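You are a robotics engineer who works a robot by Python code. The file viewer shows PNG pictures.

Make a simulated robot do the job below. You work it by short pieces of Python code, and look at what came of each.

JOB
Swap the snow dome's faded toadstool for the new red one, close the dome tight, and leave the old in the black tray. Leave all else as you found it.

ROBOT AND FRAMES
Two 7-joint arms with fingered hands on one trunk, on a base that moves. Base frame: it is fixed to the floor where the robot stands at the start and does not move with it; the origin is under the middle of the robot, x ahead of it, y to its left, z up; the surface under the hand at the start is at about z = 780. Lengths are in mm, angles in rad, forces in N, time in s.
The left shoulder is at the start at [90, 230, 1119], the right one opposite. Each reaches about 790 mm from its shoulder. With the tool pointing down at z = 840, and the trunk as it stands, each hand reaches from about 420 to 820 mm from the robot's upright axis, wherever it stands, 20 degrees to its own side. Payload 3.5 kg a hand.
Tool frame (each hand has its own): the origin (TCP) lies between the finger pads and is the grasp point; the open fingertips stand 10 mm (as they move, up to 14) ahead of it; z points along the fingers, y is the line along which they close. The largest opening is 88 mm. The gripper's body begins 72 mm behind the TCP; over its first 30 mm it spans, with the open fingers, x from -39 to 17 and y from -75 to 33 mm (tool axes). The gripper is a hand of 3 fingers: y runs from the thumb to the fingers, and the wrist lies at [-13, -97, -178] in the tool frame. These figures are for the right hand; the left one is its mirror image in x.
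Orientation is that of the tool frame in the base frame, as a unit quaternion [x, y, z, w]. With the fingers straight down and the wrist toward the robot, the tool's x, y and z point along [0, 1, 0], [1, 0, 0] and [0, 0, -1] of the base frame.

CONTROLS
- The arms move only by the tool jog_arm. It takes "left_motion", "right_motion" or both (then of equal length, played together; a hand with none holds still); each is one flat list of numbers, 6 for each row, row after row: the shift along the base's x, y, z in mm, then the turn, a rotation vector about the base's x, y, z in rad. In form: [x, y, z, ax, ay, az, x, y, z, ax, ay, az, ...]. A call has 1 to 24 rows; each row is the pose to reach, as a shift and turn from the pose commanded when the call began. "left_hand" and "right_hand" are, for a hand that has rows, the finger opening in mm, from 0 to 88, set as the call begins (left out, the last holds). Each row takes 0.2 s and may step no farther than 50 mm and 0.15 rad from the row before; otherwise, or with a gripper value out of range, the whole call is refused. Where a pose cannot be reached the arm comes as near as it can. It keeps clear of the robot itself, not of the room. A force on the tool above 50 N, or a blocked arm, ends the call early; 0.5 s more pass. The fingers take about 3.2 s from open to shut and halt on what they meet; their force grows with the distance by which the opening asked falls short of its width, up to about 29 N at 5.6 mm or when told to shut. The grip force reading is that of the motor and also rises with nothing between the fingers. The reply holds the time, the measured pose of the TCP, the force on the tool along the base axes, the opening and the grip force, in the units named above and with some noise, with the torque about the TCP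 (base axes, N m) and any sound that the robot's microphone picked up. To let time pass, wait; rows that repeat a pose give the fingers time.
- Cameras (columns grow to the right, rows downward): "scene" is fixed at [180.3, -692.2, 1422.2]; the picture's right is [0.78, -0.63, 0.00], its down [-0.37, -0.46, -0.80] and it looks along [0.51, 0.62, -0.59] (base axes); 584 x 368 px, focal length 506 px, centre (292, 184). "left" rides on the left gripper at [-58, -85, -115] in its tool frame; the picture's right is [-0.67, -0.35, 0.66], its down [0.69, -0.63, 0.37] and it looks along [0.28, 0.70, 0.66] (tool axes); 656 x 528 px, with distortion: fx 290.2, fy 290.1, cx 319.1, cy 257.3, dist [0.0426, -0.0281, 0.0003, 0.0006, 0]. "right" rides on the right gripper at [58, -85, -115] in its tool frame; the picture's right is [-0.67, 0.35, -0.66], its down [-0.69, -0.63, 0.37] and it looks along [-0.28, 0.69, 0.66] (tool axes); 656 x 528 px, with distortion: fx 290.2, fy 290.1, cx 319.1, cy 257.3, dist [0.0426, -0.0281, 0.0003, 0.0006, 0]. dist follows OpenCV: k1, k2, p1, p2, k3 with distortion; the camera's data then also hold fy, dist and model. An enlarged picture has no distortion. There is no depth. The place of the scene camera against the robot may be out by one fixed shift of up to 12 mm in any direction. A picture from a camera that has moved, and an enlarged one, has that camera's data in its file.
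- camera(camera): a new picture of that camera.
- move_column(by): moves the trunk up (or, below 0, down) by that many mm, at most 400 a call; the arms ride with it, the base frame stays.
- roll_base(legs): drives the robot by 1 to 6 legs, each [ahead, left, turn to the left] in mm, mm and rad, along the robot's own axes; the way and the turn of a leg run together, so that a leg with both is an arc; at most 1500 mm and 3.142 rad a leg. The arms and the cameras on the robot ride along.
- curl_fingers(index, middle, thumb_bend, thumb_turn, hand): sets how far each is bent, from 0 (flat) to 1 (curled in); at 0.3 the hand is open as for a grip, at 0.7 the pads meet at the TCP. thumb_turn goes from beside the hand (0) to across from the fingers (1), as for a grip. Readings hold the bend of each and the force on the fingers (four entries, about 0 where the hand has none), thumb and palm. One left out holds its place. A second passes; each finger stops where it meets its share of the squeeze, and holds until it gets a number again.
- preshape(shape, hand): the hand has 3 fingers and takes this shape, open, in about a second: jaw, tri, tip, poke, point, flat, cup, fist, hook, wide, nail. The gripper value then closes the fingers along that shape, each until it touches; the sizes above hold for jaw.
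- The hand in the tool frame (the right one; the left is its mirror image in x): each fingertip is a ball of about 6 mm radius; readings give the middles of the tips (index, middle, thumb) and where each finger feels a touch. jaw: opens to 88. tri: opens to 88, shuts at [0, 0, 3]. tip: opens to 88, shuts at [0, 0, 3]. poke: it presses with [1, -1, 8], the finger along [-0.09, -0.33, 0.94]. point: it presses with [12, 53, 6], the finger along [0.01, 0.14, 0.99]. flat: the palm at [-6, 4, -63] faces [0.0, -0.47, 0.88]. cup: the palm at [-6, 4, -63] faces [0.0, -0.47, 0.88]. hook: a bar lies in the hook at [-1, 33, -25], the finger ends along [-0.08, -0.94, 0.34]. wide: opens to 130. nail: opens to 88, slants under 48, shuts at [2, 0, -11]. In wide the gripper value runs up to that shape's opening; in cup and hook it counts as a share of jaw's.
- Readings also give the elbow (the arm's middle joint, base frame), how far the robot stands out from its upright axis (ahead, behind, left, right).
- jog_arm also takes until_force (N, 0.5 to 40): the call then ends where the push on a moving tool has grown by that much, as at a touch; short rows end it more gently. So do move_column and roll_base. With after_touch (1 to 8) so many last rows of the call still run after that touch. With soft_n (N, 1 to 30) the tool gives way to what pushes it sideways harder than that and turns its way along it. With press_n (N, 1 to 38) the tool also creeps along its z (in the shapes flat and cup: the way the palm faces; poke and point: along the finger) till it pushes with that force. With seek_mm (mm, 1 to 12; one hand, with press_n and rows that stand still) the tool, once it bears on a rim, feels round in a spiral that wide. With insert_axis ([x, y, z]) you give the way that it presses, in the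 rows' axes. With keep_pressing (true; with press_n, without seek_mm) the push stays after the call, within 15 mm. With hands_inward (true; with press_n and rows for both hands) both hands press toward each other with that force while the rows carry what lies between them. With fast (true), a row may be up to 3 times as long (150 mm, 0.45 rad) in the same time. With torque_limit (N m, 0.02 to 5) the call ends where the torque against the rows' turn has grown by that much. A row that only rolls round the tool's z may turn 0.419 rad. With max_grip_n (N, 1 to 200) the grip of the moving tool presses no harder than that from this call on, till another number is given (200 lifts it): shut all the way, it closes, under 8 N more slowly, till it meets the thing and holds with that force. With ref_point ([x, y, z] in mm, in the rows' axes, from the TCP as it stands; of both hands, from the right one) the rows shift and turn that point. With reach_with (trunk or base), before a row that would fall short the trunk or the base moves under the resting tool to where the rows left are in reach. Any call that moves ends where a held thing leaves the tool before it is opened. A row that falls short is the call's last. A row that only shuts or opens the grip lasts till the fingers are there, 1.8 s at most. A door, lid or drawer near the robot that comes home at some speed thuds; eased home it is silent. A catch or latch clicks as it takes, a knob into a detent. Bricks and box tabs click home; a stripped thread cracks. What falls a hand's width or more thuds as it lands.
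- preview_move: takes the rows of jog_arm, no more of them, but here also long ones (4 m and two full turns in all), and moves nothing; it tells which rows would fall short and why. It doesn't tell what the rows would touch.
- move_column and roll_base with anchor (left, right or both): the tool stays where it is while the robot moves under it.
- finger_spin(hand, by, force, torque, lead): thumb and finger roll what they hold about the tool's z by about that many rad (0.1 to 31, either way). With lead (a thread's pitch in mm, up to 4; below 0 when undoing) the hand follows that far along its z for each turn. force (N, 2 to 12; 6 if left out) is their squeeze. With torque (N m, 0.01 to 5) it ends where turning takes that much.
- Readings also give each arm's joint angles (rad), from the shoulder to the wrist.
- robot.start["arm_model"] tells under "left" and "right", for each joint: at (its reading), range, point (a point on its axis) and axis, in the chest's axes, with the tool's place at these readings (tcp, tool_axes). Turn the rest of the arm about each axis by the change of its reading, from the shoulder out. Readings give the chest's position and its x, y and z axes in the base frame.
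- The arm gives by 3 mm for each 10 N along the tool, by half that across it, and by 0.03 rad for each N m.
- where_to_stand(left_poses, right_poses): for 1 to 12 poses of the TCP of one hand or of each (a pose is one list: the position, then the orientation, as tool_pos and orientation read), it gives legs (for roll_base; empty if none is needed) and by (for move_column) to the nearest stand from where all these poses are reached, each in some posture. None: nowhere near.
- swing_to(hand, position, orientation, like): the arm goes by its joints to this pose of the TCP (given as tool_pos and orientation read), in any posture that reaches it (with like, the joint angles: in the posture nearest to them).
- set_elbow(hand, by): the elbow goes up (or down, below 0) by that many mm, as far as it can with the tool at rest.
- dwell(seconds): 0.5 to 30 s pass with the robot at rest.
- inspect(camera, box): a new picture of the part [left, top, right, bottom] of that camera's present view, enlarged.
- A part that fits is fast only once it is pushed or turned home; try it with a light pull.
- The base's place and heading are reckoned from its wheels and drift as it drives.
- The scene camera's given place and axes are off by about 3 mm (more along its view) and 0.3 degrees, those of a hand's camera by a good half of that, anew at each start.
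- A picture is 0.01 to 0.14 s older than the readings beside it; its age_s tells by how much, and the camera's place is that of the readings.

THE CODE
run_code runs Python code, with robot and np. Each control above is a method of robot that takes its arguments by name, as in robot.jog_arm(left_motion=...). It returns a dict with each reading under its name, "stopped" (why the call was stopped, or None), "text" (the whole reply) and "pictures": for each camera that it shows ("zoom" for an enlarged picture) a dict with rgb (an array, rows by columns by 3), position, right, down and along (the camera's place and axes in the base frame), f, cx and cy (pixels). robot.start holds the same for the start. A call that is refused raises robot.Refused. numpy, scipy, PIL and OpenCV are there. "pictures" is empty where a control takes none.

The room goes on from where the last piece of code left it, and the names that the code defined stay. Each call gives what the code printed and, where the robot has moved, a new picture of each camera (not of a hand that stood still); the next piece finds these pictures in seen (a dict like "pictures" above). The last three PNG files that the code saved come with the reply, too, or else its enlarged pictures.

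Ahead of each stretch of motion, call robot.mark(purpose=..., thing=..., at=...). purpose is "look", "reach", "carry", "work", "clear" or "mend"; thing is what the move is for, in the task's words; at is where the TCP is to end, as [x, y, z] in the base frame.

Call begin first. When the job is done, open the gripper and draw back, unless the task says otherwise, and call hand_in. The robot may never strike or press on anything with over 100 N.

Request:
begin()

```text
The code runs in /workdir/runs/start0.
t: 0.0
left_tool_pos: [454.1, -38.3, 1155.7]
left_orientation: [0.707, 0.707, 0.0, 0.0]
left_ft_force: [-0.2, 0.3, 0.7]
left_torque: [0.0, -0.01, 0.02]
left_grip_width: 87.5
left_finger_force: 0.0
left_shape: jaw
left_bend: [0.3, 0.3, 0.3, 0.97]
left_finger forces: [0.0, 0.0, 0.0, 0.0, 0.0, 0.0]
left_fingertips: [[-4.9, 49.3, 2.2], [9.6, 49.7, 2.7], [-0.4, -50.4, 0.5]]
left_joint angles: [2.384, 0.723, -1.344, 1.728, 2.229, -1.937, 2.161]
left_elbow: [325.7, 261.8, 1306.5]
right_tool_pos: [356.3, -384.9, 946.1]
right_orientation: [0.707, 0.707, -0.001, 0.0]
right_ft_force: [0.4, 0.6, 0.1]
right_torque: [0.03, 0.0, -0.02]
right_grip_width: 87.8
right_finger_force: 0.0
right_shape: jaw
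right_bend: [0.3, 0.3, 0.3, 0.97]
right_finger forces: [0.1, 0.0, 0.1, 0.0, 0.0, 0.0]
right_fingertips: [[5.1, 49.3, 1.5], [-9.2, 50.2, 3.5], [-0.4, -49.6, 1.2]]
right_joint angles: [-0.689, 1.447, 0.97, 2.449, 1.644, -1.312, 1.065]
right_elbow: [6.1, -535.0, 1109.4]
trunk travel left (down, up): [-177.0, 278.0]
robot x, y, heading: [-0.3, 0.5, 0.001]
stands out: [518.0, 230.0, 314.0, 605.0]
chest position: [34.4, -2.6, 1096.2]
chest axes: [[0.9787, 0.0003, -0.2051], [0.0, 1.0, 0.0016], [0.2051, -0.0016, 0.9787]]
at 0 s; pictures: scene, right, left
```

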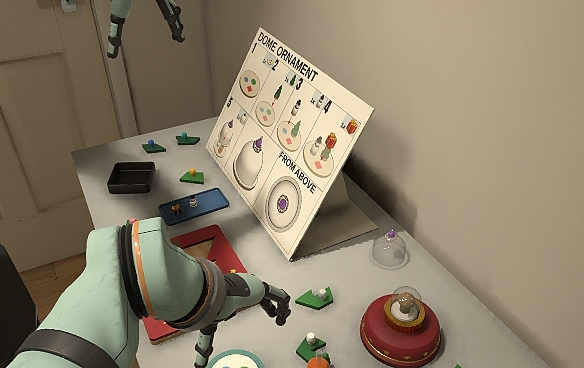

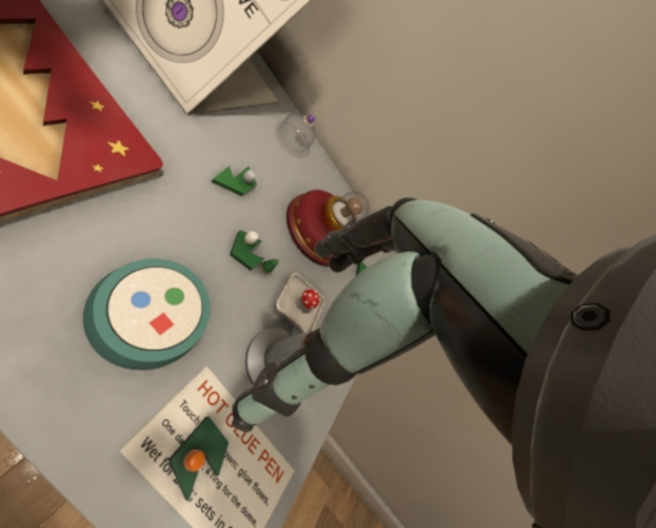

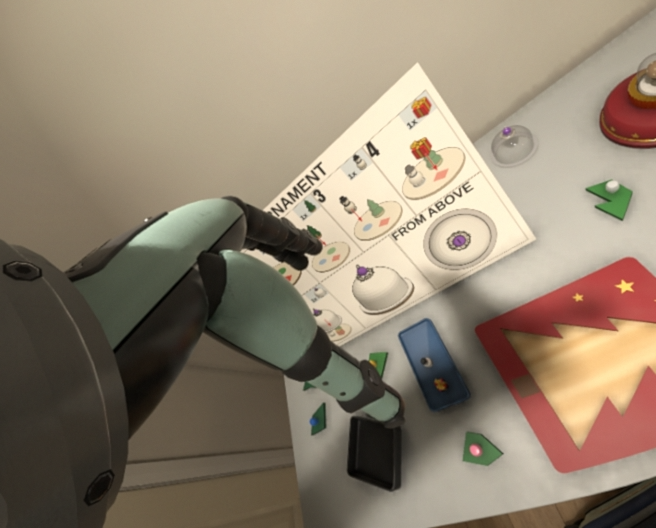

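```python
from PIL import Image
import json
print(robot.start.keys())
print(robot.start['arm_model'])
for k,v in robot.start['pictures'].items():
    print(k,{a:b for a,b in v.items() if a!='rgb'})
r=robot.inspect(camera='right',box=[220,240,380,400])
r=robot.inspect(camera='scene',box=[200,250,480,368])
r=robot.inspect(camera='scene',box=[60,100,280,260])
```

```text
dict_keys(['stopped', 'text', 't', 'left_tool_pos', 'left_orientation', 'left_ft_force', 'left_torque', 'left_grip_width', 'left_finger_force', 'left_shape', 'left_bend', 'left_finger forces', 'left_fingertips', 'left_joint angles', 'left_elbow', 'right_tool_pos', 'right_orientation', 'right_ft_force', 'right_torque', 'right_grip_width', 'right_finger_force', 'right_shape', 'right_bend', 'right_finger forces', 'right_fingertips', 'right_joint angles', 'right_elbow', 'trunk travel left (down, up)', 'robot x, y, heading', 'stands out', 'chest position', 'chest axes', 'pictures', 'arm_model'])
{'left': {'at': [2.38395, 0.72274, -1.34425, 1.72718, 2.22896, -1.93732, 2.16054], 'range': [[-1.15192, 2.96706], [-0.40143, 2.56563], [-2.56563, 2.56563], [0.03491, 2.51327], [-2.86234, 2.86234], [-2.86234, 2.86234], [-3.00197, 3.00197]], 'point': [[37.1, 174.7, 0.5], [50.7, 232.0, 33.3], [107.2, 249.8, 101.5], [242.1, 263.1, 265.5], [261.5, 172.9, 291.9], [263.9, -21.3, 300.5], [305.3, -21.4, 264.4]], 'axis': [[0.0004, -0.9558, -0.294], [-0.7282, -0.2018, 0.655], [-0.6249, -0.1971, -0.7554], [0.7728, -0.0188, -0.6343], [-0.0122, 0.9989, -0.0444], [-0.8501, 0.4807, -0.215], [-0.7538, 0.0015, 0.6572]], 'slides': [False, False, False, False, False, False, False], 'tcp': [395.4, -34.3, 146.5], 'tool_axes': [[-0.0004, 1.0, -0.0026], [0.9785, 0.0009, 0.2065], [0.2065, -0.0025, -0.9784]]}, 'right': {'at': [-0.68906, 1.44688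, 0.97023, 2.44887, 1.64427, -1.31249, 1.06517], 'range': [[-1.15192, 2.96706], [-0.40143, 2.56563], [-2.56563, 2.56563], [0.03491, 2.51327], [-2.86234, 2.86234], [-2.86234, 2.86234], [-3.00197, 3.00197]], 'point': [[37.0, -171.3, 1.0], [24.3, -237.3, 5.4], [0.6, -324.4, 2.5], [-28.2, -535.2, 4.5], [59.1, -506.0, 31.6], [211.6, -393.8, 75.6], [253.1, -393.9, 39.4]], 'axis': [[-0.0011, -0.9549, 0.297], [-0.7733, 0.1891, 0.6052], [-0.2618, -0.9646, -0.0331], [-0.3117, 0.052, 0.9488], [0.7848, 0.5771, 0.2262], [0.875, -0.4185, 0.2434], [0.7537, -0.0018, -0.6573]], 'slides': [False, False, False, False, False, False, False], 'tcp': [343.1, -381.6, -78.5], 'tool_axes': [[-0.0002, 1.0, -0.0029], [0.9785, 0.0008, 0.2063], [0.2063, -0.0028, -0.9785]]}}
scene {'position': array([ 180.3, -692.2, 1422.2]), 'right': array([ 0.7764, -0.6302,  0.    ]), 'down': array([-0.3742, -0.461 , -0.8047]), 'along': array([ 0.5071,  0.6247, -0.5937]), 'f': 505.5, 'cx': 292.0, 'cy': 184.0, 'age_s': 0.034}
right {'position': array([ 269.3, -326.5, 1060.6]), 'right': array([ 0.3523, -0.67  ,  0.6534]), 'down': array([-0.628 , -0.6869, -0.3658]), 'along': array([ 0.6939, -0.2814, -0.6628]), 'f': 290.2, 'cx': 319.1, 'cy': 257.3, 'fy': 290.1, 'dist': array([ 0.0426, -0.0281,  0.0003,  0.0006,  0.    ]), 'model': 'radial', 'age_s': 0.027}
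left {'position': array([ 368.5,  -95.8, 1272.9]), 'right': array([-0.3488, -0.6697, -0.6556]), 'down': array([-0.6296,  0.6856, -0.3654]), 'along': array([ 0.6943,  0.2853, -0.6608]), 'f': 290.2, 'cx': 319.1, 'cy': 257.3, 'fy': 290.1, 'dist': array([ 0.0426, -0.0281,  0.0003,  0.0006,  0.    ]), 'model': 'radial', 'age_s': 0.015}
at 0 s; pictures: 002_zoom.png, 003_zoom.png, 004_zoom.png
```

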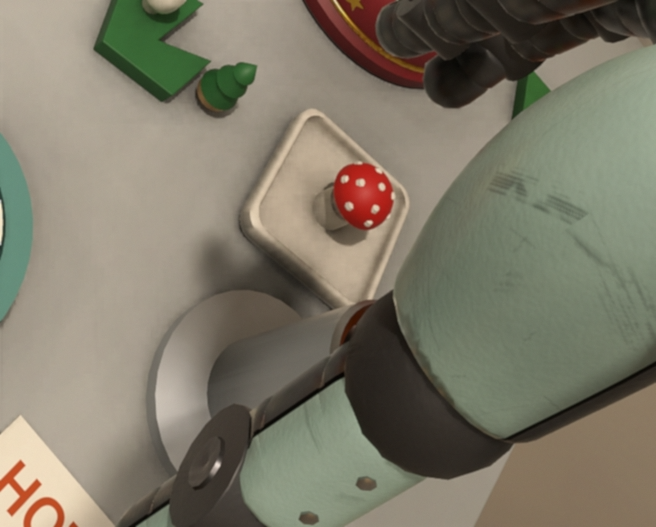

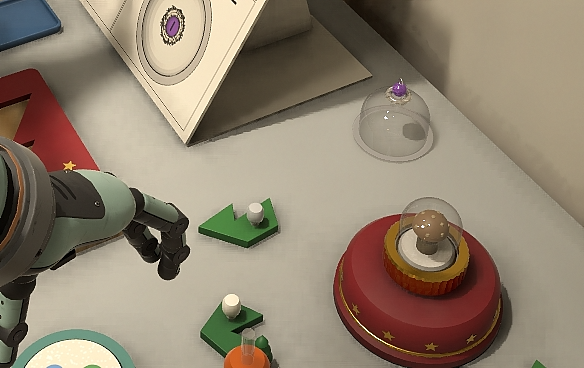

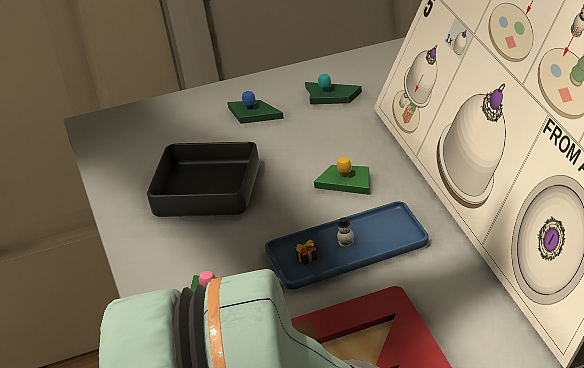

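```python
Z={}
def zoom(cam,box,name=None):
    r=robot.inspect(camera=cam,box=box)
    p=r['pictures']['zoom']
    if name: Z[name]=p
    print(name,{a:b for a,b in p.items() if a!='rgb'},p['rgb'].shape)
    return p
zoom('scene',[350,278,455,344],'s_dome')
zoom('right',[280,180,385,270],'r_dome')
zoom('left',[576,50,656,150],'l_dome')
```

```text
s_dome {'position': array([ 180.3, -692.2, 1422.2]), 'right': array([ 0.7764, -0.6302,  0.    ]), 'down': array([-0.3742, -0.461 , -0.8047]), 'along': array([ 0.5071,  0.6247, -0.5937]), 'f': 2811.7, 'cx': -322.6, 'cy': -522.4, 'age_s': 0.034} (368, 584, 3)
r_dome {'position': array([ 269.3, -326.5, 1060.6]), 'right': array([ 0.3523, -0.67  ,  0.6534]), 'down': array([-0.628 , -0.6869, -0.3658]), 'along': array([ 0.6939, -0.2814, -0.6628]), 'f': 1702.4, 'cx': 249.7, 'cy': 452.5, 'age_s': 0.027} (527, 656, 3)
l_dome {'position': array([ 368.5,  -95.8, 1272.9]), 'right': array([-0.3488, -0.6697, -0.6556]), 'down': array([-0.6296,  0.6856, -0.3654]), 'along': array([ 0.6943,  0.2853, -0.6608]), 'f': 1436.0, 'cx': -1148.8, 'cy': 1050.1, 'age_s': 0.015} (527, 656, 3)
at 0 s; pictures: 005_zoom.png, 006_zoom.png, 007_zoom.png
```

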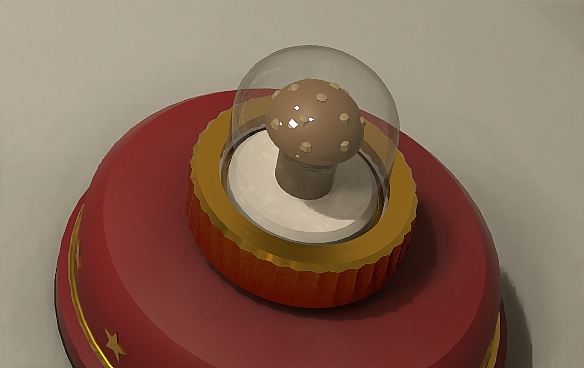

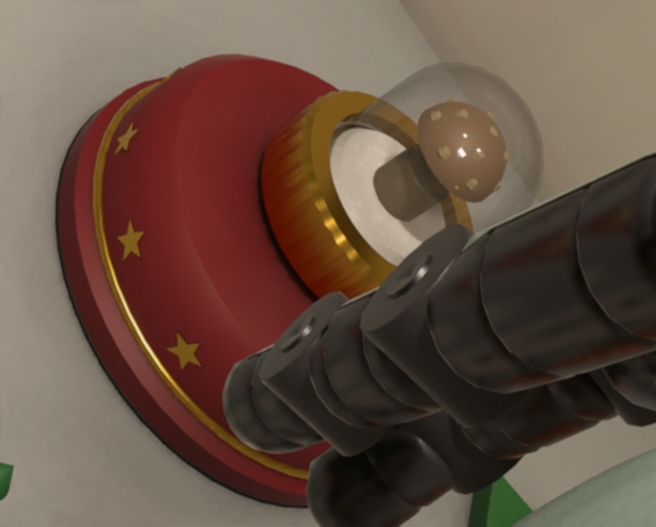

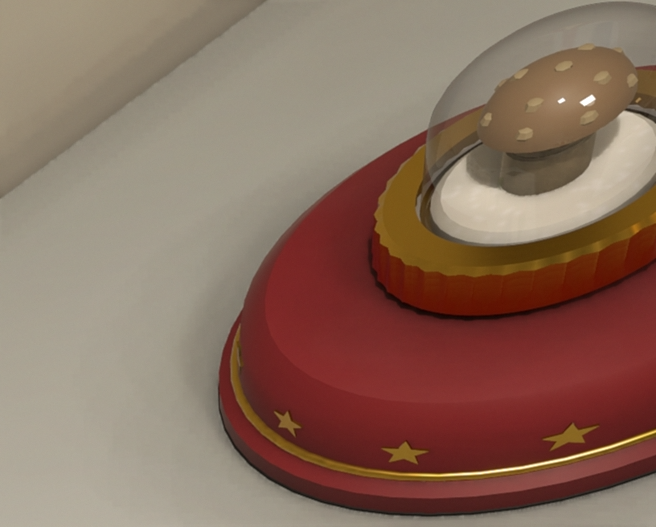

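```python
import cv2
from scipy.spatial.transform import Rotation as Rot
np.set_printoptions(precision=2,suppress=True,linewidth=160)
def ray(p,u,v):
    if 'dist' in p:
        K=np.array([[p['f'],0,p['cx']],[0,p.get('fy',p['f']),p['cy']],[0,0,1]])
        x,y=cv2.undistortPoints(np.array([[[u,v]]],float),K,np.array(p['dist'])).ravel()
    else:
        x=(u-p['cx'])/p['f'];y=(v-p['cy'])/p['f']
    d=np.array(p['along'])+x*np.array(p['right'])+y*np.array(p['down'])
    return np.array(p['position'],float),d/np.linalg.norm(d)
def onz(p,u,v,z):
    o,d=ray(p,u,v);return o+d*(z-o[2])/d[2]
def tri(*obs):
    A=np.zeros((3,3));b=np.zeros(3);rs=[]
    for p,u,v in obs:
        o,d=ray(p,u,v);M=np.eye(3)-np.outer(d,d);A+=M;b+=M@o;rs.append((o,M))
    X=np.linalg.solve(A,b)
    return X,[float(np.linalg.norm(M@(X-o))) for o,M in rs]
def proj(p,X):
    X=np.atleast_2d(X)-np.array(p['position'])
    z=X@np.array(p['along']);x=X@np.array(p['right'])/z;y=X@np.array(p['down'])/z
    if 'dist' in p:
        k1,k2,p1,p2,k3=p['dist'];r2=x*x+y*y;s=1+k1*r2+k2*r2*r2
        x,y=x*s+2*p1*x*y+p2*(r2+2*x*x),y*s+p1*(r2+2*y*y)+2*p2*x*y
    return np.c_[p['cx']+p['f']*x,p['cy']+p.get('fy',p['f'])*y]
S0=robot.start['pictures']
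print('old cap',tri((Z['s_dome'],314,122),(Z['r_dome'],463,151),(Z['l_dome'],557,100)))
print('knob white',tri((S0['scene'],322,294),(S0['right'],249,177),(S0['left'],612,186)))
print('purple',tri((S0['scene'],391,235),(S0['right'],311,119),(S0['left'],507,131)))
print('sheet corner',tri((S0['scene'],290,261),(S0['right'],187,113),(S0['left'],536,239)))
print('red board corner',tri((S0['right'],162,168),(S0['left'],633,257)))
print('tray',tri((S0['scene'],131,176),(S0['left'],374,452)))
print('new', onz(S0['right'],301,302,785),onz(S0['right'],311,299,812))
zoom('scene',[90,150,170,200],'s_tray')
zoom('left',[330,400,430,500],'l_tray')
zoom('right',[265,265,345,335],'r_new')
```

```text
old cap (array([ 606.74, -423.43,  861.18]), [3.5771577939900356, 4.904311497139493, 2.85921322656279])
knob white (array([ 557.8 , -302.42,  802.61]), [2.8464447471088525, 5.440936856291637, 3.8695183496533923])
purple (array([ 718.65, -299.16,  833.94]), [3.147192937505677, 5.3796542756082975, 3.8945886507796077])
sheet corner (array([ 572.94, -201.2 ,  787.72]), [3.007293481826133, 5.2150137796403, 3.2842945185975654])
red board corner (array([ 478.78, -244.03,  794.83]), [4.155745374906281, 4.155745374906318])
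tray (array([461.61, 180.71, 812.74]), [2.6120819380535196, 2.6120819380535387])
new [ 477.97 -451.77  785.  ] [ 470.57 -448.96  812.  ]
s_tray {'position': array([ 180.3, -692.2, 1422.2]), 'right': array([ 0.78, -0.63,  0.  ]), 'down': array([-0.37, -0.46, -0.8 ]), 'along': array([ 0.51,  0.62, -0.59]), 'f': 3690.4, 'cx': 1474.6, 'cy': 249.7, 'age_s': 0.034} (368, 584, 3)
l_tray {'position': array([ 368.5,  -95.8, 1272.9]), 'right': array([-0.35, -0.67, -0.66]), 'down': array([-0.63,  0.69, -0.37]), 'along': array([ 0.69,  0.29, -0.66]), 'f': 1563.7, 'cx': 4.5, 'cy': -759.6, 'age_s': 0.015} (527, 656, 3)
r_new {'position': array([ 269.3, -326.5, 1060.6]), 'right': array([ 0.35, -0.67,  0.65]), 'down': array([-0.63, -0.69, -0.37]), 'along': array([ 0.69, -0.28, -0.66]), 'f': 2191.7, 'cx': 434.5, 'cy': -58.2, 'age_s': 0.027} (527, 656, 3)
at 0 s; pictures: 008_zoom.png, 009_zoom.png, 010_zoom.png
```

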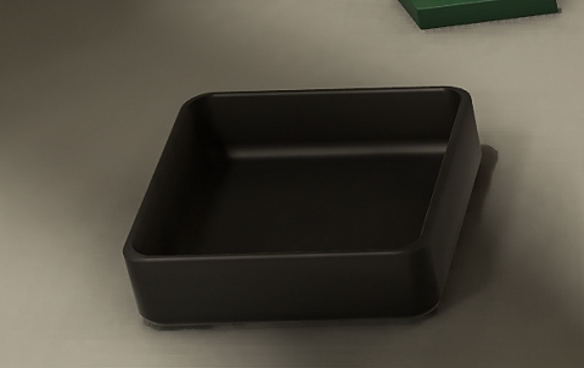

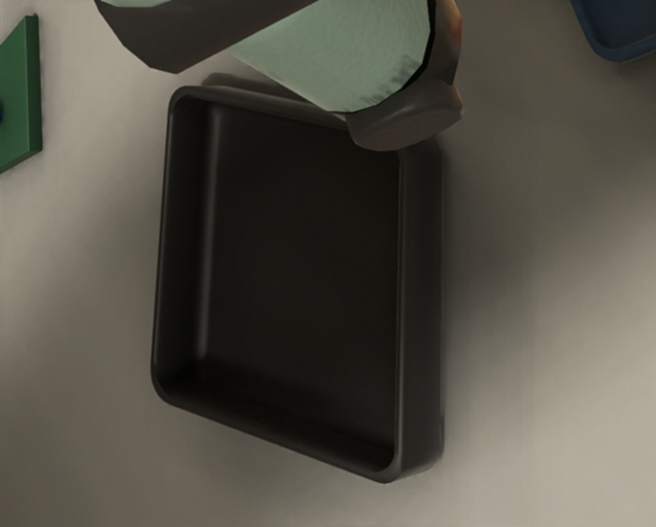

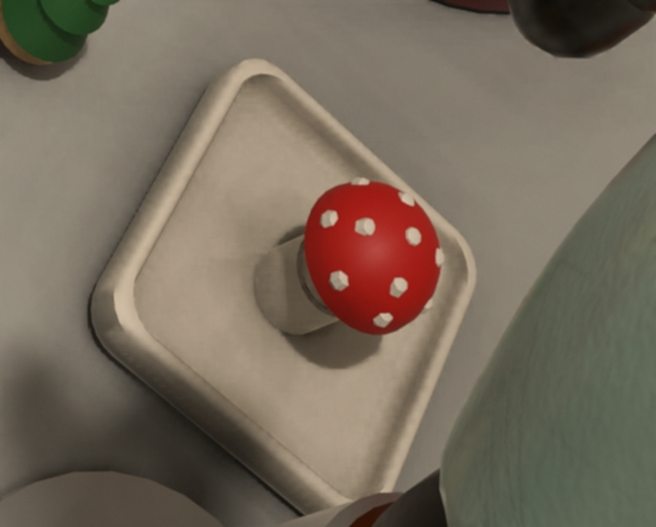

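```python
zoom('scene',[270,280,370,368],'s_mid')
zoom('right',[200,150,300,290],'r_mid')
zoom('right',[230,300,350,410],'r_pen')
```

```text
s_mid {'position': array([ 180.3, -692.2, 1422.2]), 'right': array([ 0.78, -0.63,  0.  ]), 'down': array([-0.37, -0.46, -0.8 ]), 'along': array([ 0.51,  0.62, -0.59]), 'f': 2114.1, 'cx': 174.9, 'cy': -401.5, 'age_s': 0.034} (368, 584, 3)
r_mid {'position': array([ 269.3, -326.5, 1060.6]), 'right': array([ 0.35, -0.67,  0.65]), 'down': array([-0.63, -0.69, -0.37]), 'along': array([ 0.69, -0.28, -0.66]), 'f': 1096.5, 'cx': 587.6, 'cy': 403.6, 'age_s': 0.027} (527, 656, 3)
r_pen {'position': array([ 269.3, -326.5, 1060.6]), 'right': array([ 0.35, -0.67,  0.65]), 'down': array([-0.63, -0.69, -0.37]), 'along': array([ 0.69, -0.28, -0.66]), 'f': 1408.1, 'cx': 468.2, 'cy': -206.4, 'age_s': 0.027} (527, 656, 3)
at 0 s; pictures: 011_zoom.png, 012_zoom.png, 013_zoom.png
```

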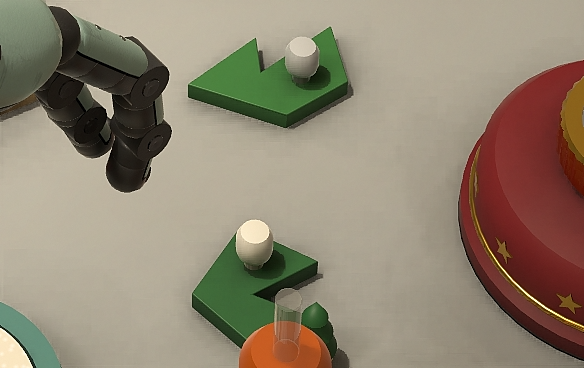

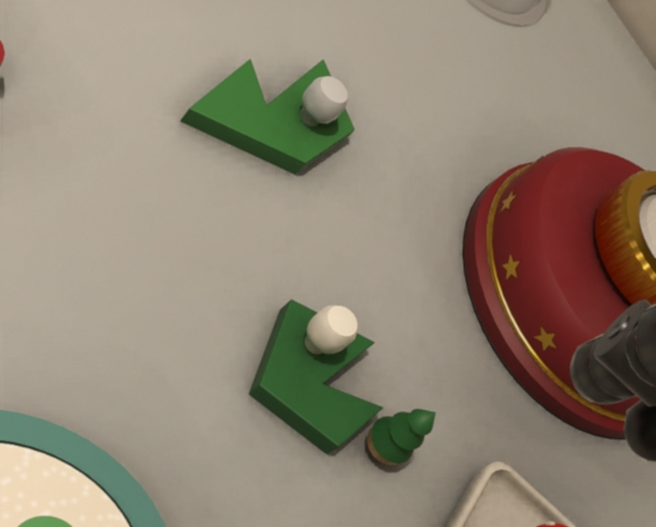

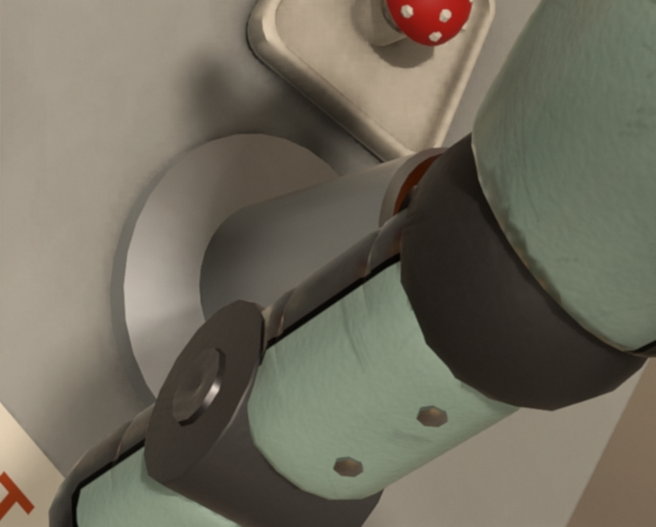

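```python
zoom('left',[570,165,650,230],'l_pc')
zoom('scene',[170,270,310,368],'s_hand')
zoom('scene',[90,0,200,70],'s_lhand')
```

```text
l_pc {'position': array([ 368.5,  -95.8, 1272.9]), 'right': array([-0.35, -0.67, -0.66]), 'down': array([-0.63,  0.69, -0.37]), 'along': array([ 0.69,  0.29, -0.66]), 'f': 2321.0, 'cx': -1972.5, 'cy': 738.9, 'age_s': 0.015} (527, 656, 3)
s_hand {'position': array([ 180.3, -692.2, 1422.2]), 'right': array([ 0.78, -0.63,  0.  ]), 'down': array([-0.37, -0.46, -0.8 ]), 'along': array([ 0.51,  0.62, -0.59]), 'f': 1898.3, 'cx': 487.3, 'cy': -322.9, 'age_s': 0.034} (368, 584, 3)
s_lhand {'position': array([ 180.3, -692.2, 1422.2]), 'right': array([ 0.78, -0.63,  0.  ]), 'down': array([-0.37, -0.46, -0.8 ]), 'along': array([ 0.51,  0.62, -0.59]), 'f': 2657.7, 'cx': 1064.8, 'cy': 967.3, 'age_s': 0.034} (368, 584, 3)
at 0 s; pictures: 014_zoom.png, 015_zoom.png, 016_zoom.png
```

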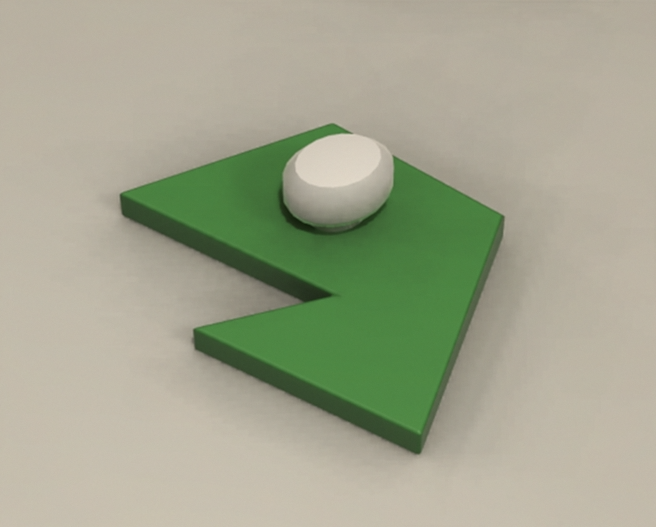

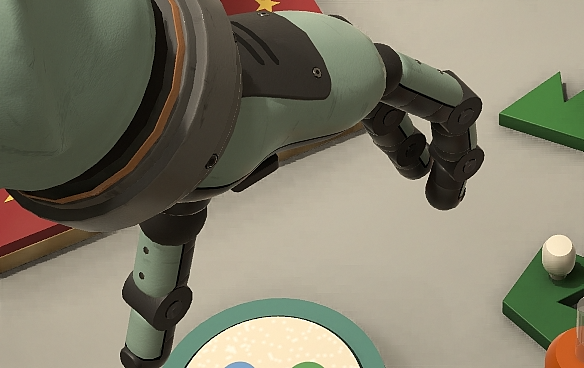

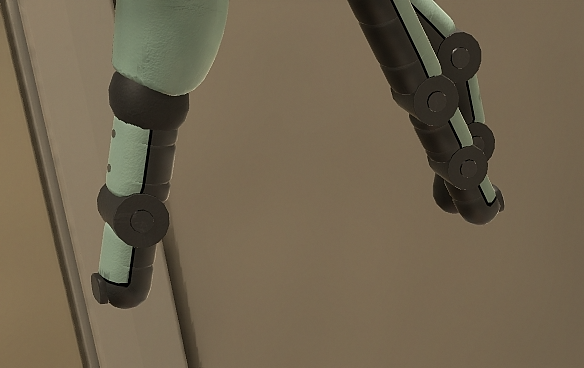

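```python
from scipy.optimize import least_squares
C=[((188,85),(189,108),(421,434)),((256,38),(250,60),(194,330)),((261,73),(268,104),(340,295)),((330,26),(323,60),(121,195)),((347,82),(354,129),(333,123)),((287,115),(304,163),(504,216))]
pts=[]
for s,r_,l in C:
    X,e=tri((Z['r_mid'],*r_),(Z['l_pc'],*l));print(X,e,proj(Z['s_mid'],X)-s);pts.append((X,Z['s_mid'],s))
X,e=tri((Z['r_dome'],463,151),(Z['l_dome'],557,100));print('cap',X,e,proj(Z['s_dome'],X)-(314,122));pts.append((X,Z['s_dome'],(314,122)))
st=robot.start
def tips(r,h):
    R=Rot.from_quat(r[h+'_orientation']).as_matrix();return np.array(r[h+'_tool_pos'])+np.array(r[h+'_fingertips'])@R.T
print(proj(Z['s_hand'],tips(st,'right')),proj(Z['s_lhand'],tips(st,'left')))
```

```text
[ 522.3  -278.71  788.94] [3.7913659665903614, 3.7913659665903805] [[-0.15 13.4 ]]
[ 558.21 -277.59  787.71] [3.739959766655184, 3.7399597666551334] [[ 0.98 15.42]]
[ 547.33 -292.06  789.7 ] [3.490929886945772, 3.4909298869458754] [[-0.69 13.04]]
[ 584.87 -291.84  787.82] [3.7555495176263856, 3.7555495176263434] [[ 1.95 16.03]]
[ 570.93 -316.25  788.41] [3.8973276485332695, 3.897327648533383] [[ 1.27 14.24]]
[ 541.5  -313.56  788.51] [3.8947489147849494, 3.8947489147849104] [[-1.03 15.3 ]]
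cap [ 607.95 -425.81  857.54] [3.3777048474557825, 3.3777048474556763] [[ 5.75 26.91]]
[[417.03 176.69]
 [447.62 208.37]
 [151.85 364.55]] [[488.1  223.85]
 [463.79 210.33]
 [133.15 302.9 ]]
at 0 s; pictures: none, as the robot has not moved
```

```python
def ortho(p,z=780,xr=(200,900),yr=(-750,400),s=1.0):
    xs=np.arange(xr[1],xr[0],-1/s);ys=np.arange(yr[1],yr[0],-1/s)
    Y,X=np.meshgrid(ys,xs);P=np.c_[X.ravel(),Y.ravel(),np.full(X.size,z)]
    uv=proj(p,P);d=(P-p['position']);c=d@p['along']/np.linalg.norm(d,axis=1)
    uv[c<0.55]=-10
    im=cv2.remap(np.ascontiguousarray(p['rgb']),uv[:,0].reshape(X.shape).astype('f4'),uv[:,1].reshape(X.shape).astype('f4'),cv2.INTER_LINEAR)
    for x in range(int(np.ceil(xr[0]/100))*100,xr[1],100):
        r=int((xr[1]-x)*s);cv2.line(im,(0,r),(im.shape[1],r),(0,255,255),1);cv2.putText(im,str(x),(2,r-2),0,0.4,(255,255,0))
    for y in range(int(np.ceil(yr[0]/100))*100,yr[1],100):
        c=int((yr[1]-y)*s);cv2.line(im,(c,0),(c,im.shape[0]),(0,255,255),1);cv2.putText(im,str(y),(c+2,12),0,0.4,(255,255,0))
    return im
for k in S0: Image.fromarray(ortho(S0[k])).save(f'o_{k}.png')
```

```text
at 0 s; pictures: o_scene.png, o_right.png, o_left.png
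```

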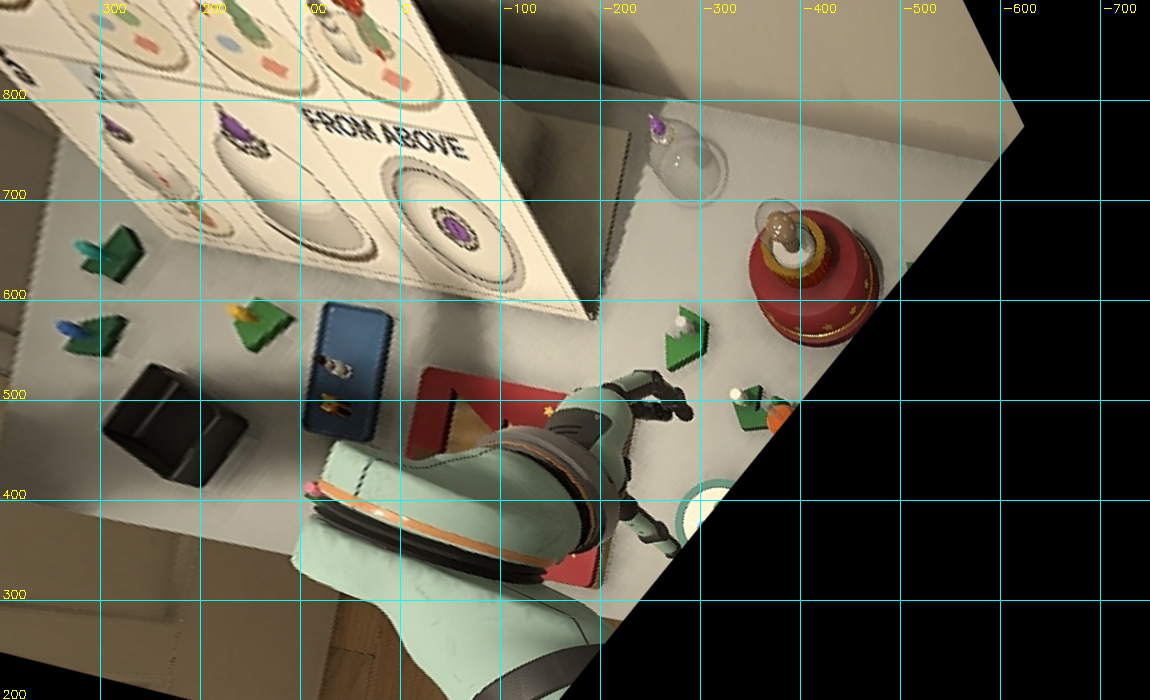

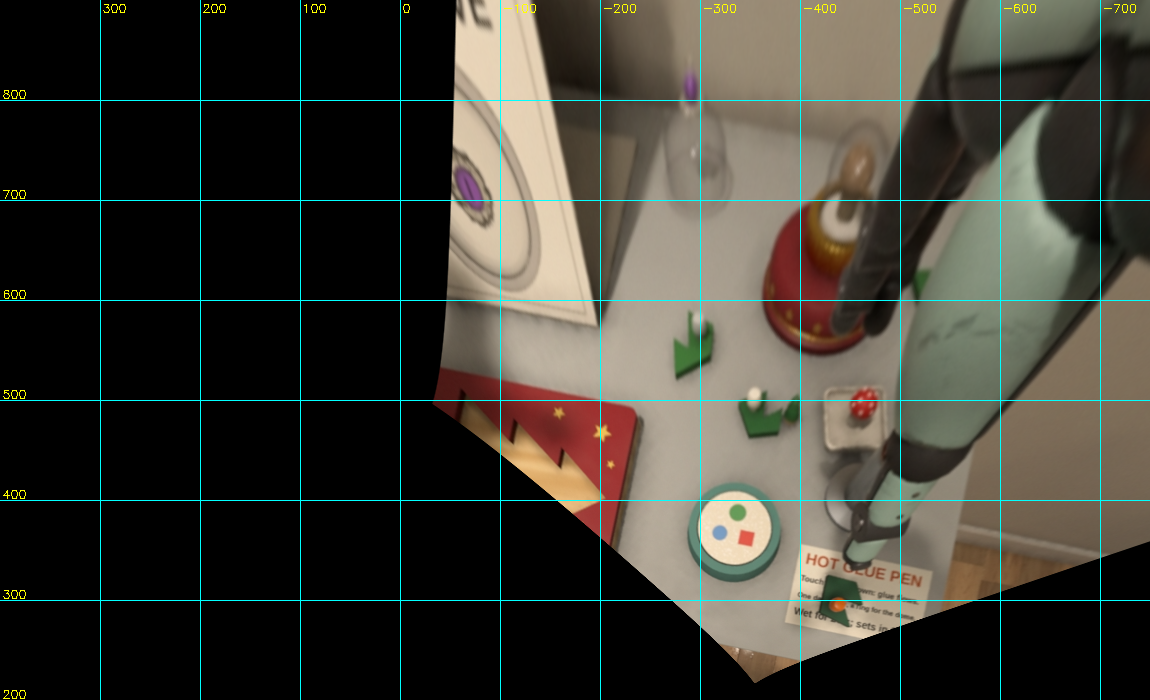

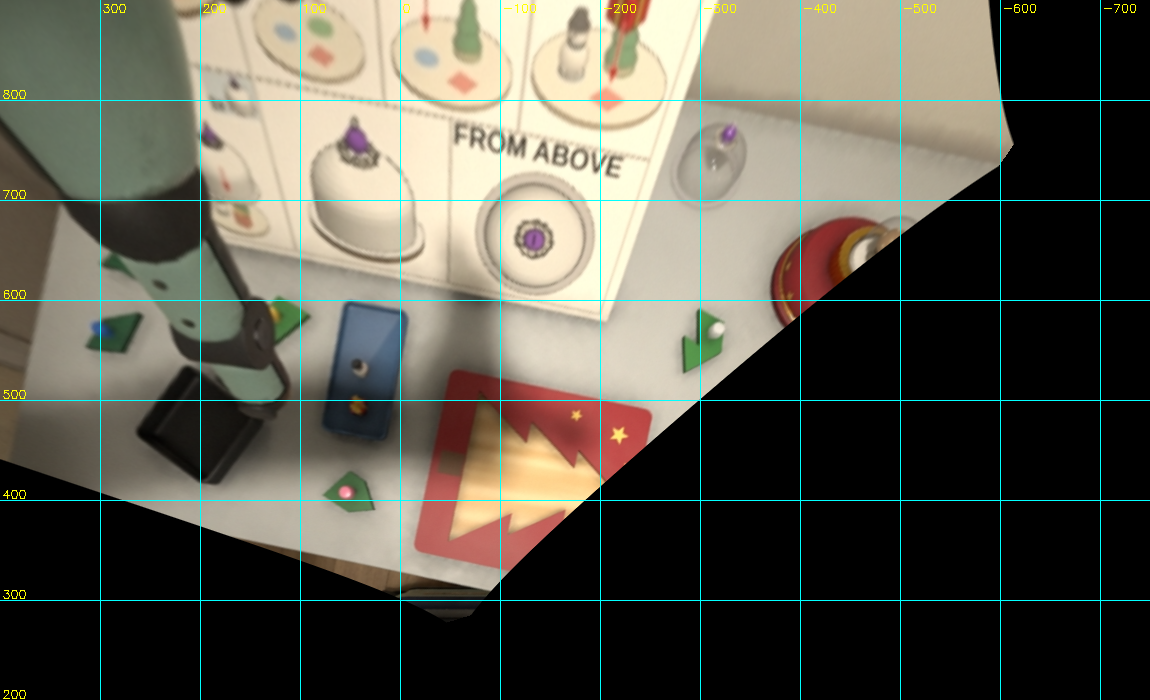

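```python
o,d=ray(Z['s_mid'],288,298)
for z in (950,960,970,980): print(z,onz(Z['s_mid'],288,298,z))
# stand base ring
ring=[(330,168),(290,142),(250,134),(200,146),(160,180),(132,235),(124,290),(132,345),(150,388)]
def fitcirc(P):
    P=np.array(P)[:,:2];A=np.c_[2*P,np.ones(len(P))];s=np.linalg.lstsq(A,(P**2).sum(1),rcond=None)[0]
    r=np.sqrt(s[2]+s[0]**2+s[1]**2);return s[:2],r,np.abs(np.linalg.norm(P-s[:2],axis=1)-r).max()
print(fitcirc([onz(Z['r_pen'],u,v,786) for u,v in ring]))
# dome
col_s=[(190,172),(193,150),(203,125),(198,205),(215,228),(245,252),(285,268),(325,270),(365,260),(400,238),(417,205),(413,175)]
col_r=[(345,92),(325,105),(312,135),(312,170),(322,210),(340,245),(362,272),(375,98)]
for z in (830,835,840,845): print(z,fitcirc([onz(Z['s_dome'],u,v,z) for u,v in col_s]),fitcirc([onz(Z['r_dome'],u,v,z) for u,v in col_r]))
R0=Rot.from_matrix(np.array([[0,1,0],[1,0,0],[0,0,-1]]).T)
def Ry(psi): return Rot.from_rotvec([0,0,np.radians(psi)])*R0
p0=np.array(st['right_tool_pos'])
rows=[]
rows+=list(np.array([607,-424,930])-p0)+[0,0,-0.8]
for a in np.arange(-0.8,2.7,0.3): rows+=list(np.array([607,-424,838])-p0)+[0,0,a]
r=robot.preview_move(right_motion=[float(x) for x in rows]);print(r['text'],r.keys())
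```

```text
950 [ 413.57 -451.45  950.  ]
960 [ 408.63 -456.54  960.  ]
970 [ 403.69 -461.64  970.  ]
980 [ 398.75 -466.74  980.  ]
(array([ 400.01, -457.58]), np.float64(33.33535070497587), np.float64(0.07076287578283313))
830 (array([ 617.03, -416.6 ]), np.float64(29.603951377181673), np.float64(0.9810106684978024)) (array([ 611.05, -427.58]), np.float64(30.881371424622337), np.float64(0.6007603342255514))
835 (array([ 613.34, -418.93]), np.float64(29.35400244626385), np.float64(0.9727279036534675)) (array([ 603.64, -425.39]), np.float64(30.211784012985298), np.float64(0.5877343079013144))
840 (array([ 609.65, -421.26]), np.float64(29.104053515337064), np.float64(0.96444513880191)) (array([ 596.23, -423.2 ]), np.float64(29.54219660134665), np.float64(0.5747082815762035))
845 (array([ 605.96, -423.58]), np.float64(28.854104584425293), np.float64(0.9561623739654905)) (array([ 588.82, -421.  ]), np.float64(28.87260918971183), np.float64(0.5616822552506093))
right hand would fall short: row 10, 11, 12, 13 (row 10: the arm is stretched; short by 3.0 mm and 0.157 rad; no clear posture reaches the last pose from here; it does with the base 100.0 mm ahead and 0.0 to the left and the trunk moved by -150.0; it does with the tool turned by [-0.314, -0.419, 0.0] rad about the base axes; with reach_with the robot looks for a place from which the rows are in reach)
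right fingertips at the last pose, as now bent (base frame): [[563.0, -397.0, 838.0], [571.0, -386.0, 837.0], [646.0, -453.0, 839.0]] dict_keys(['stopped', 'text', 'right hand would fall short', 'right fingertips at the last pose, as now bent (base frame)', 'pictures'])
at 0 s; pictures: scene
```

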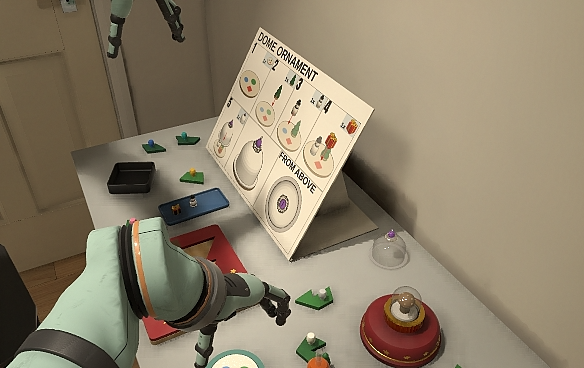

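```python
def prev(pl,r0=None,h='right'):
    r0=r0 or st
    p0=np.array(r0[h+'_tool_pos']);Rc=Rot.from_quat(r0[h+'_orientation'])
    rows=[]
    for p,R in pl:
        if not isinstance(R,Rot): R=Ry(R)
        rows+=list(np.array(p)-p0)+list((R*Rc.inv()).as_rotvec())
    r=robot.preview_move(**{h+'_motion':[float(x) for x in rows]});print(r['text'].split('\n')[0])
D=np.array([607,-424,834.])
prev([(D+[0,0,100],-45)]+[(D,a) for a in (-45,-60,-75,-90,-105,-120,-135,-150)])
for a in (0,30,60,90): prev([([470,-250,900],a/2),([470,0,900],a),([470,195,880],a),([470,195,815],a)])
for a in (-120,-90,-60,60,90,120): prev([([478,-452,1000],a),([478,-452,810],a)])
AM=st['arm_model']
def fk(h,q):
    m=AM[h];pts=[np.array(p,float) for p in m['point']];ax=[np.array(a,float) for a in m['axis']]
    R=np.eye(3);t=np.zeros(3);out=[]
    for i in range(7):
        out.append(R@pts[i]+t)
        Ri=Rot.from_rotvec(ax[i]/np.linalg.norm(ax[i])*(q[i]-m['at'][i])).as_matrix()
        t=R@(pts[i]-Ri@pts[i])+t;R=R@Ri
    return np.array(out),R@np.array(m['tcp'])+t,R@np.array(m['tool_axes']).T
def fkb(h,q,r):
    Cc=np.array(r['chest axes']).T;c=np.array(r['chest position'])
    P,t,R=fk(h,q);return P@Cc.T+c,Cc@t+c,Cc@R
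print(fkb('right',st['right_joint angles'],st))
print(robot.where_to_stand(right_poses=[[607,-424,834]+list(Ry(-60).as_quat()),[607,-424,834]+list(Ry(70).as_quat()),[470,195,815]+list(Ry(60).as_quat())])['text'])
```

```text
right hand would fall short: row 9 (row 9: joint 7 at its end (1 is at the shoulder); short by 1.0 mm and 0.262 rad; the last pose is in reach with the trunk moved by -150.0 mm; with reach_with the robot looks for a place from which the rows are in reach)
every row is in reach
every row is in reach
every row is in reach
every row is in reach
right hand would fall short: row 1, 2 (row 1: joint 2, 7 at its end (1 is at the shoulder); short by 5.0 mm and 0.087 rad; another posture of the arm reaches the last pose; with reach_with the robot looks for a place from which the rows are in reach)
every row is in reach
every row is in reach
every row is in reach
right hand would fall short: row 1 (row 1: joint 5 at its end (1 is at the shoulder); short by 9.0 mm and 0.087 rad; another posture of the arm reaches the last pose; with reach_with the robot looks for a place from which the rows are in reach)
right hand would fall short: row 1, 2 (row 1: joint 5 at its end (1 is at the shoulder); short by 41.0 mm and 0.576 rad; another posture of the arm reaches the last pose; with reach_with the robot looks for a place from which the rows are in reach)
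(array([[  70.82, -173.89, 1089.32],
       [  59.29, -239.9 , 1096.12],
       [  35.51, -327.01, 1098.01],
       [   7.76, -537.82, 1105.54],
       [  98.75, -508.62, 1114.19],
       [ 257.  , -396.4 , 1126.12],
       [ 290.2 , -396.42, 1082.19]]), array([ 354.12, -383.86,  948.37]), array([[-0.,  1.,  0.],
       [ 1.,  0., -0.],
       [-0.,  0., -1.]]))
legs: [[150.0, 0.0, 0.0]]
by: 0.0
at 0 s; pictures: scene
```

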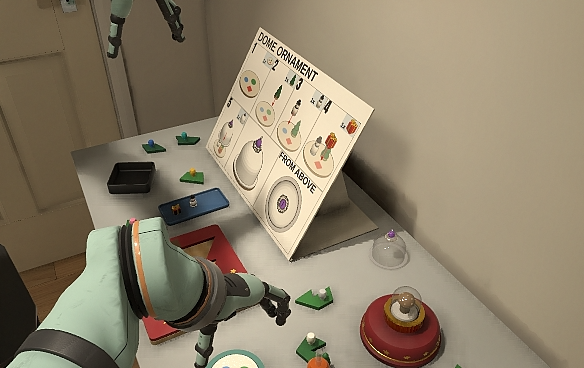

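```python
from scipy.interpolate import PchipInterpolator
CMD={'p':np.array(st['right_tool_pos'],float),'psi':0.0}
LOG=[];LAST={'r':st}
PEN=np.array([400,-458,975.])
def segd(a,b,p):
    t=np.clip((p-a)@(b-a)/((b-a)@(b-a)),0,1);return np.linalg.norm(a+t*(b-a)-p)
def pose(r,h='right'):
    return np.array(r[h+'_tool_pos'],float),Rot.from_quat(r[h+'_orientation'])
def show(r):
    p,R=pose(r);M=(R*R0.inv());psi=np.degrees(np.arctan2(M.as_matrix()[1,0],M.as_matrix()[0,0]))
    w=p+R.apply([-13,-97,-178]);e=np.array(r['right_elbow'])
    print(f"t={r['t']} stop={r['stopped']} p={p} psi={psi:.1f} zax={np.round(R.apply([0,0,1])[:2]*1000)} F={r['right_ft_force']} T={r['right_torque']} w={r['right_grip_width']} gf={r['right_finger_force']}")
    print('   ff',r['right_finger forces'],'tips',r['right_fingertips'],'elbow',e,'pen-forearm %.0f'%segd(e,w,PEN),'q',r['right_joint angles'],'chest',r['chest position'])
    ex={k:v for k,v in r.items() if k not in st and k!='pictures'}
    if ex: print('   ',ex)
def rec(r,quiet=False):
    LOG.append(r);LAST['r']=r
    if not quiet: show(r)
    return r
def path(wps,v=35,w=0.13,nmin=2):
    W=np.array([list(CMD['p'])+[CMD['psi']]]+[list(p)+[a] for p,a in wps],float)
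    d=np.maximum(np.linalg.norm(np.diff(W[:,:3],axis=0),axis=1)/v,np.abs(np.radians(np.diff(W[:,3])))/w)+1e-6
    s=np.r_[0,np.cumsum(d)];f=PchipInterpolator(s,W)
    n=max(nmin,int(np.ceil(s[-1])))
    while True:
        sp=np.ones(n)
        if n>=4: sp[0]=sp[-1]=0.45
        if n>=8: sp[1]=sp[-2]=0.8
        Q=f(np.cumsum(sp)/sp.sum()*s[-1]);dq=np.diff(np.vstack([W[0],Q]),axis=0)
        if np.linalg.norm(dq[:,:3],axis=1).max()<=min(49,v*1.25) and np.radians(np.abs(dq[:,3]).max())<=w*1.13: break
        n+=1
    return Q
def go(wps,hand=None,v=35,w=0.13,hold=0,quiet=False,nmin=2,**kw):
    Q=path(wps,v,w,nmin)
    if hold: Q=np.vstack([Q]+[Q[-1]]*hold)
    k=int(np.ceil(len(Q)/24))
    for q in np.array_split(Q,k):
        rows=np.c_[q[:,:3]-CMD['p'],np.zeros((len(q),2)),np.radians(q[:,3]-CMD['psi'])]
        a=dict(kw)
        if hand is not None: a['right_hand']=float(hand)
        r=robot.jog_arm(right_motion=[float(x) for x in rows.ravel()],**a)
        rec(r,quiet)
        if r['stopped']:
            sync(r);return r
        CMD['p']=q[-1,:3].copy();CMD['psi']=float(q[-1,3])
    return r
def sync(r):
    p,R=pose(r);M=(R*R0.inv()).as_matrix();CMD['p']=p;CMD['psi']=float(np.degrees(np.arctan2(M[1,0],M[0,0])))
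robot.mark(purpose='reach',thing="snow dome's screw collar",at=[606,-425,925])
rA=go([([490,-385,975],-50)])
rB=go([([580,-415,960],-95),([606,-425,925],-115)])
print(rB['text'])
```

```text
t=2.8 stop=None p=[ 487.6 -383.   975.9] psi=-49.8 zax=[1. 3.] F=[-1.3, -0.1, -0.7] T=[-0.01, 0.02, 0.01] w=87.5 gf=0.1
   ff [0.0, 0.0, 0.0, 0.1, 0.1, 0.1] tips [[5.1, 49.3, 1.5], [-9.2, 50.2, 3.5], [-0.4, -49.6, 1.2]] elbow [ 185.5 -476.4 1242.3] pen-forearm 225 q [-0.668, 2.239, 0.853, 1.998, 1.775, -1.553, 2.238] chest [34.6, -1.1, 1096.6]
    {"right joints allow a turn about the tool's z of": [0.698, -1.92]}
t=4.5 stop=None p=[ 562.  -409.8  967.5] psi=-85.3 zax=[-4.  4.] F=[-0.6, -0.4, 0.2] T=[0.01, 0.01, -0.03] w=87.5 gf=0.0
   ff [0.0, 0.1, 0.0, 0.0, 0.0, 0.0] tips [[5.1, 49.3, 1.5], [-9.2, 50.2, 3.5], [-0.4, -49.6, 1.2]] elbow [ 275.1 -417.1 1201.3] pen-forearm 219 q [-1.14, 2.552, 1.271, 1.375, 2.061, -1.974, 2.669] chest [35.3, -3.8, 1096.5]
    {'right hand out of reach, approached as far as the arm can': 'row 6 (row 6: joint 1, 2 at its end (1 is at the shoulder); short by 10.0 mm and 0.087 rad)', "right joints allow a turn about the tool's z of": [0.0, -2.269]}
t: 4.5
left_tool_pos: [452.1, -37.9, 1155.6]
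left_orientation: [0.707, 0.707, 0.0, -0.001]
left_ft_force: [-0.3, -0.1, -0.3]
left_torque: [0.0, -0.02, 0.02]
left_grip_width: 87.5
left_finger_force: 0.0
left_shape: jaw
left_bend: [0.3, 0.3, 0.3, 0.97]
left_finger forces: [0.0, 0.1, 0.1, 0.1, 0.0, 0.1]
left_fingertips: [[-4.9, 49.3, 2.2], [9.6, 49.7, 2.7], [-0.4, -50.4, 0.5]]
left_joint angles: [2.391, 0.724, -1.346, 1.731, 2.236, -1.941, 2.166]
left_elbow: [325.3, 262.0, 1303.4]
right_tool_pos: [562.0, -409.8, 967.5]
right_orientation: [0.999, 0.041, -0.002, -0.002]
right_ft_force: [-0.6, -0.4, 0.2]
right_torque: [0.01, 0.01, -0.03]
right_grip_width: 87.5
right_finger_force: 0.0
right_shape: jaw
right_bend: [0.3, 0.3, 0.3, 0.97]
right_finger forces: [0.0, 0.1, 0.0, 0.0, 0.0, 0.0]
right_fingertips: [[5.1, 49.3, 1.5], [-9.2, 50.2, 3.5], [-0.4, -49.6, 1.2]]
right_joint angles: [-1.14, 2.552, 1.271, 1.375, 2.061, -1.974, 2.669]
right_elbow: [275.1, -417.1, 1201.3]
right hand out of reach, approached as far as the arm can: row 6 (row 6: joint 1, 2 at its end (1 is at the shoulder); short by 10.0 mm and 0.087 rad)
right joints allow a turn about the tool's z of: [0.0, -2.269]
trunk travel left (down, up): [-177.0, 278.0]
robot x, y, heading: [-0.3, 0.5, 0.001]
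stands out: [630.0, 230.0, 314.0, 498.0]
chest position: [35.3, -3.8, 1096.5]
chest axes: [[0.9784, 0.0002, -0.2068], [0.0001, 1.0, 0.0012], [0.2068, -0.0012, 0.9784]]
at 4 s; pictures: scene, right
```

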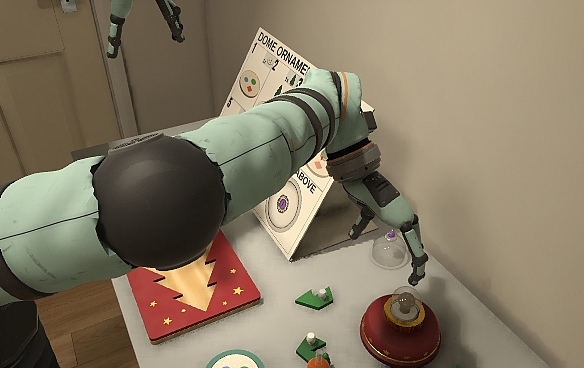

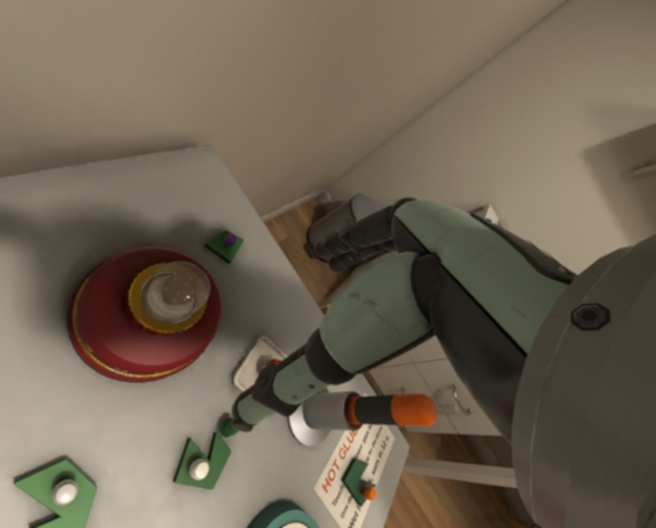

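```python
sync(rB)
zoom('right',[115,245,225,345],'r_dome2')
zoom('right',[55,235,235,390],'r_base2')
Image.fromarray(rA['pictures']['right']['rgb']).resize((1312,1056),Image.BICUBIC).save('a.png')
Image.fromarray(Z['r_dome2']['rgb']).resize((1312,1054),Image.BICUBIC).save('b.png')
Image.fromarray(Z['r_base2']['rgb']).save('c.png')
```

```text
r_dome2 {'position': array([ 612. , -321.4, 1082.6]), 'right': array([-0.64, -0.41,  0.66]), 'down': array([-0.74,  0.57, -0.36]), 'along': array([-0.23, -0.71, -0.66]), 'f': 1539.2, 'cx': 1110.2, 'cy': 65.0, 'age_s': 0.033} (527, 656, 3)
r_base2 {'position': array([ 612. , -321.4, 1082.6]), 'right': array([-0.64, -0.41,  0.66]), 'down': array([-0.74,  0.57, -0.36]), 'along': array([-0.23, -0.71, -0.66]), 'f': 995.8, 'cx': 918.3, 'cy': 76.4, 'age_s': 0.033} (527, 656, 3)
Traceback (most recent call last):
  File "code11", line 5, in <module>
    Image.fromarray(rA['pictures']['right']['rgb']).resize((1312,1056),Image.BICUBIC).save('a.png')
                    ~~~~~~~~~~~~~~^^^^^^^^^
KeyError: 'right'
at 4 s; pictures: 035_zoom.png, 036_zoom.png
```

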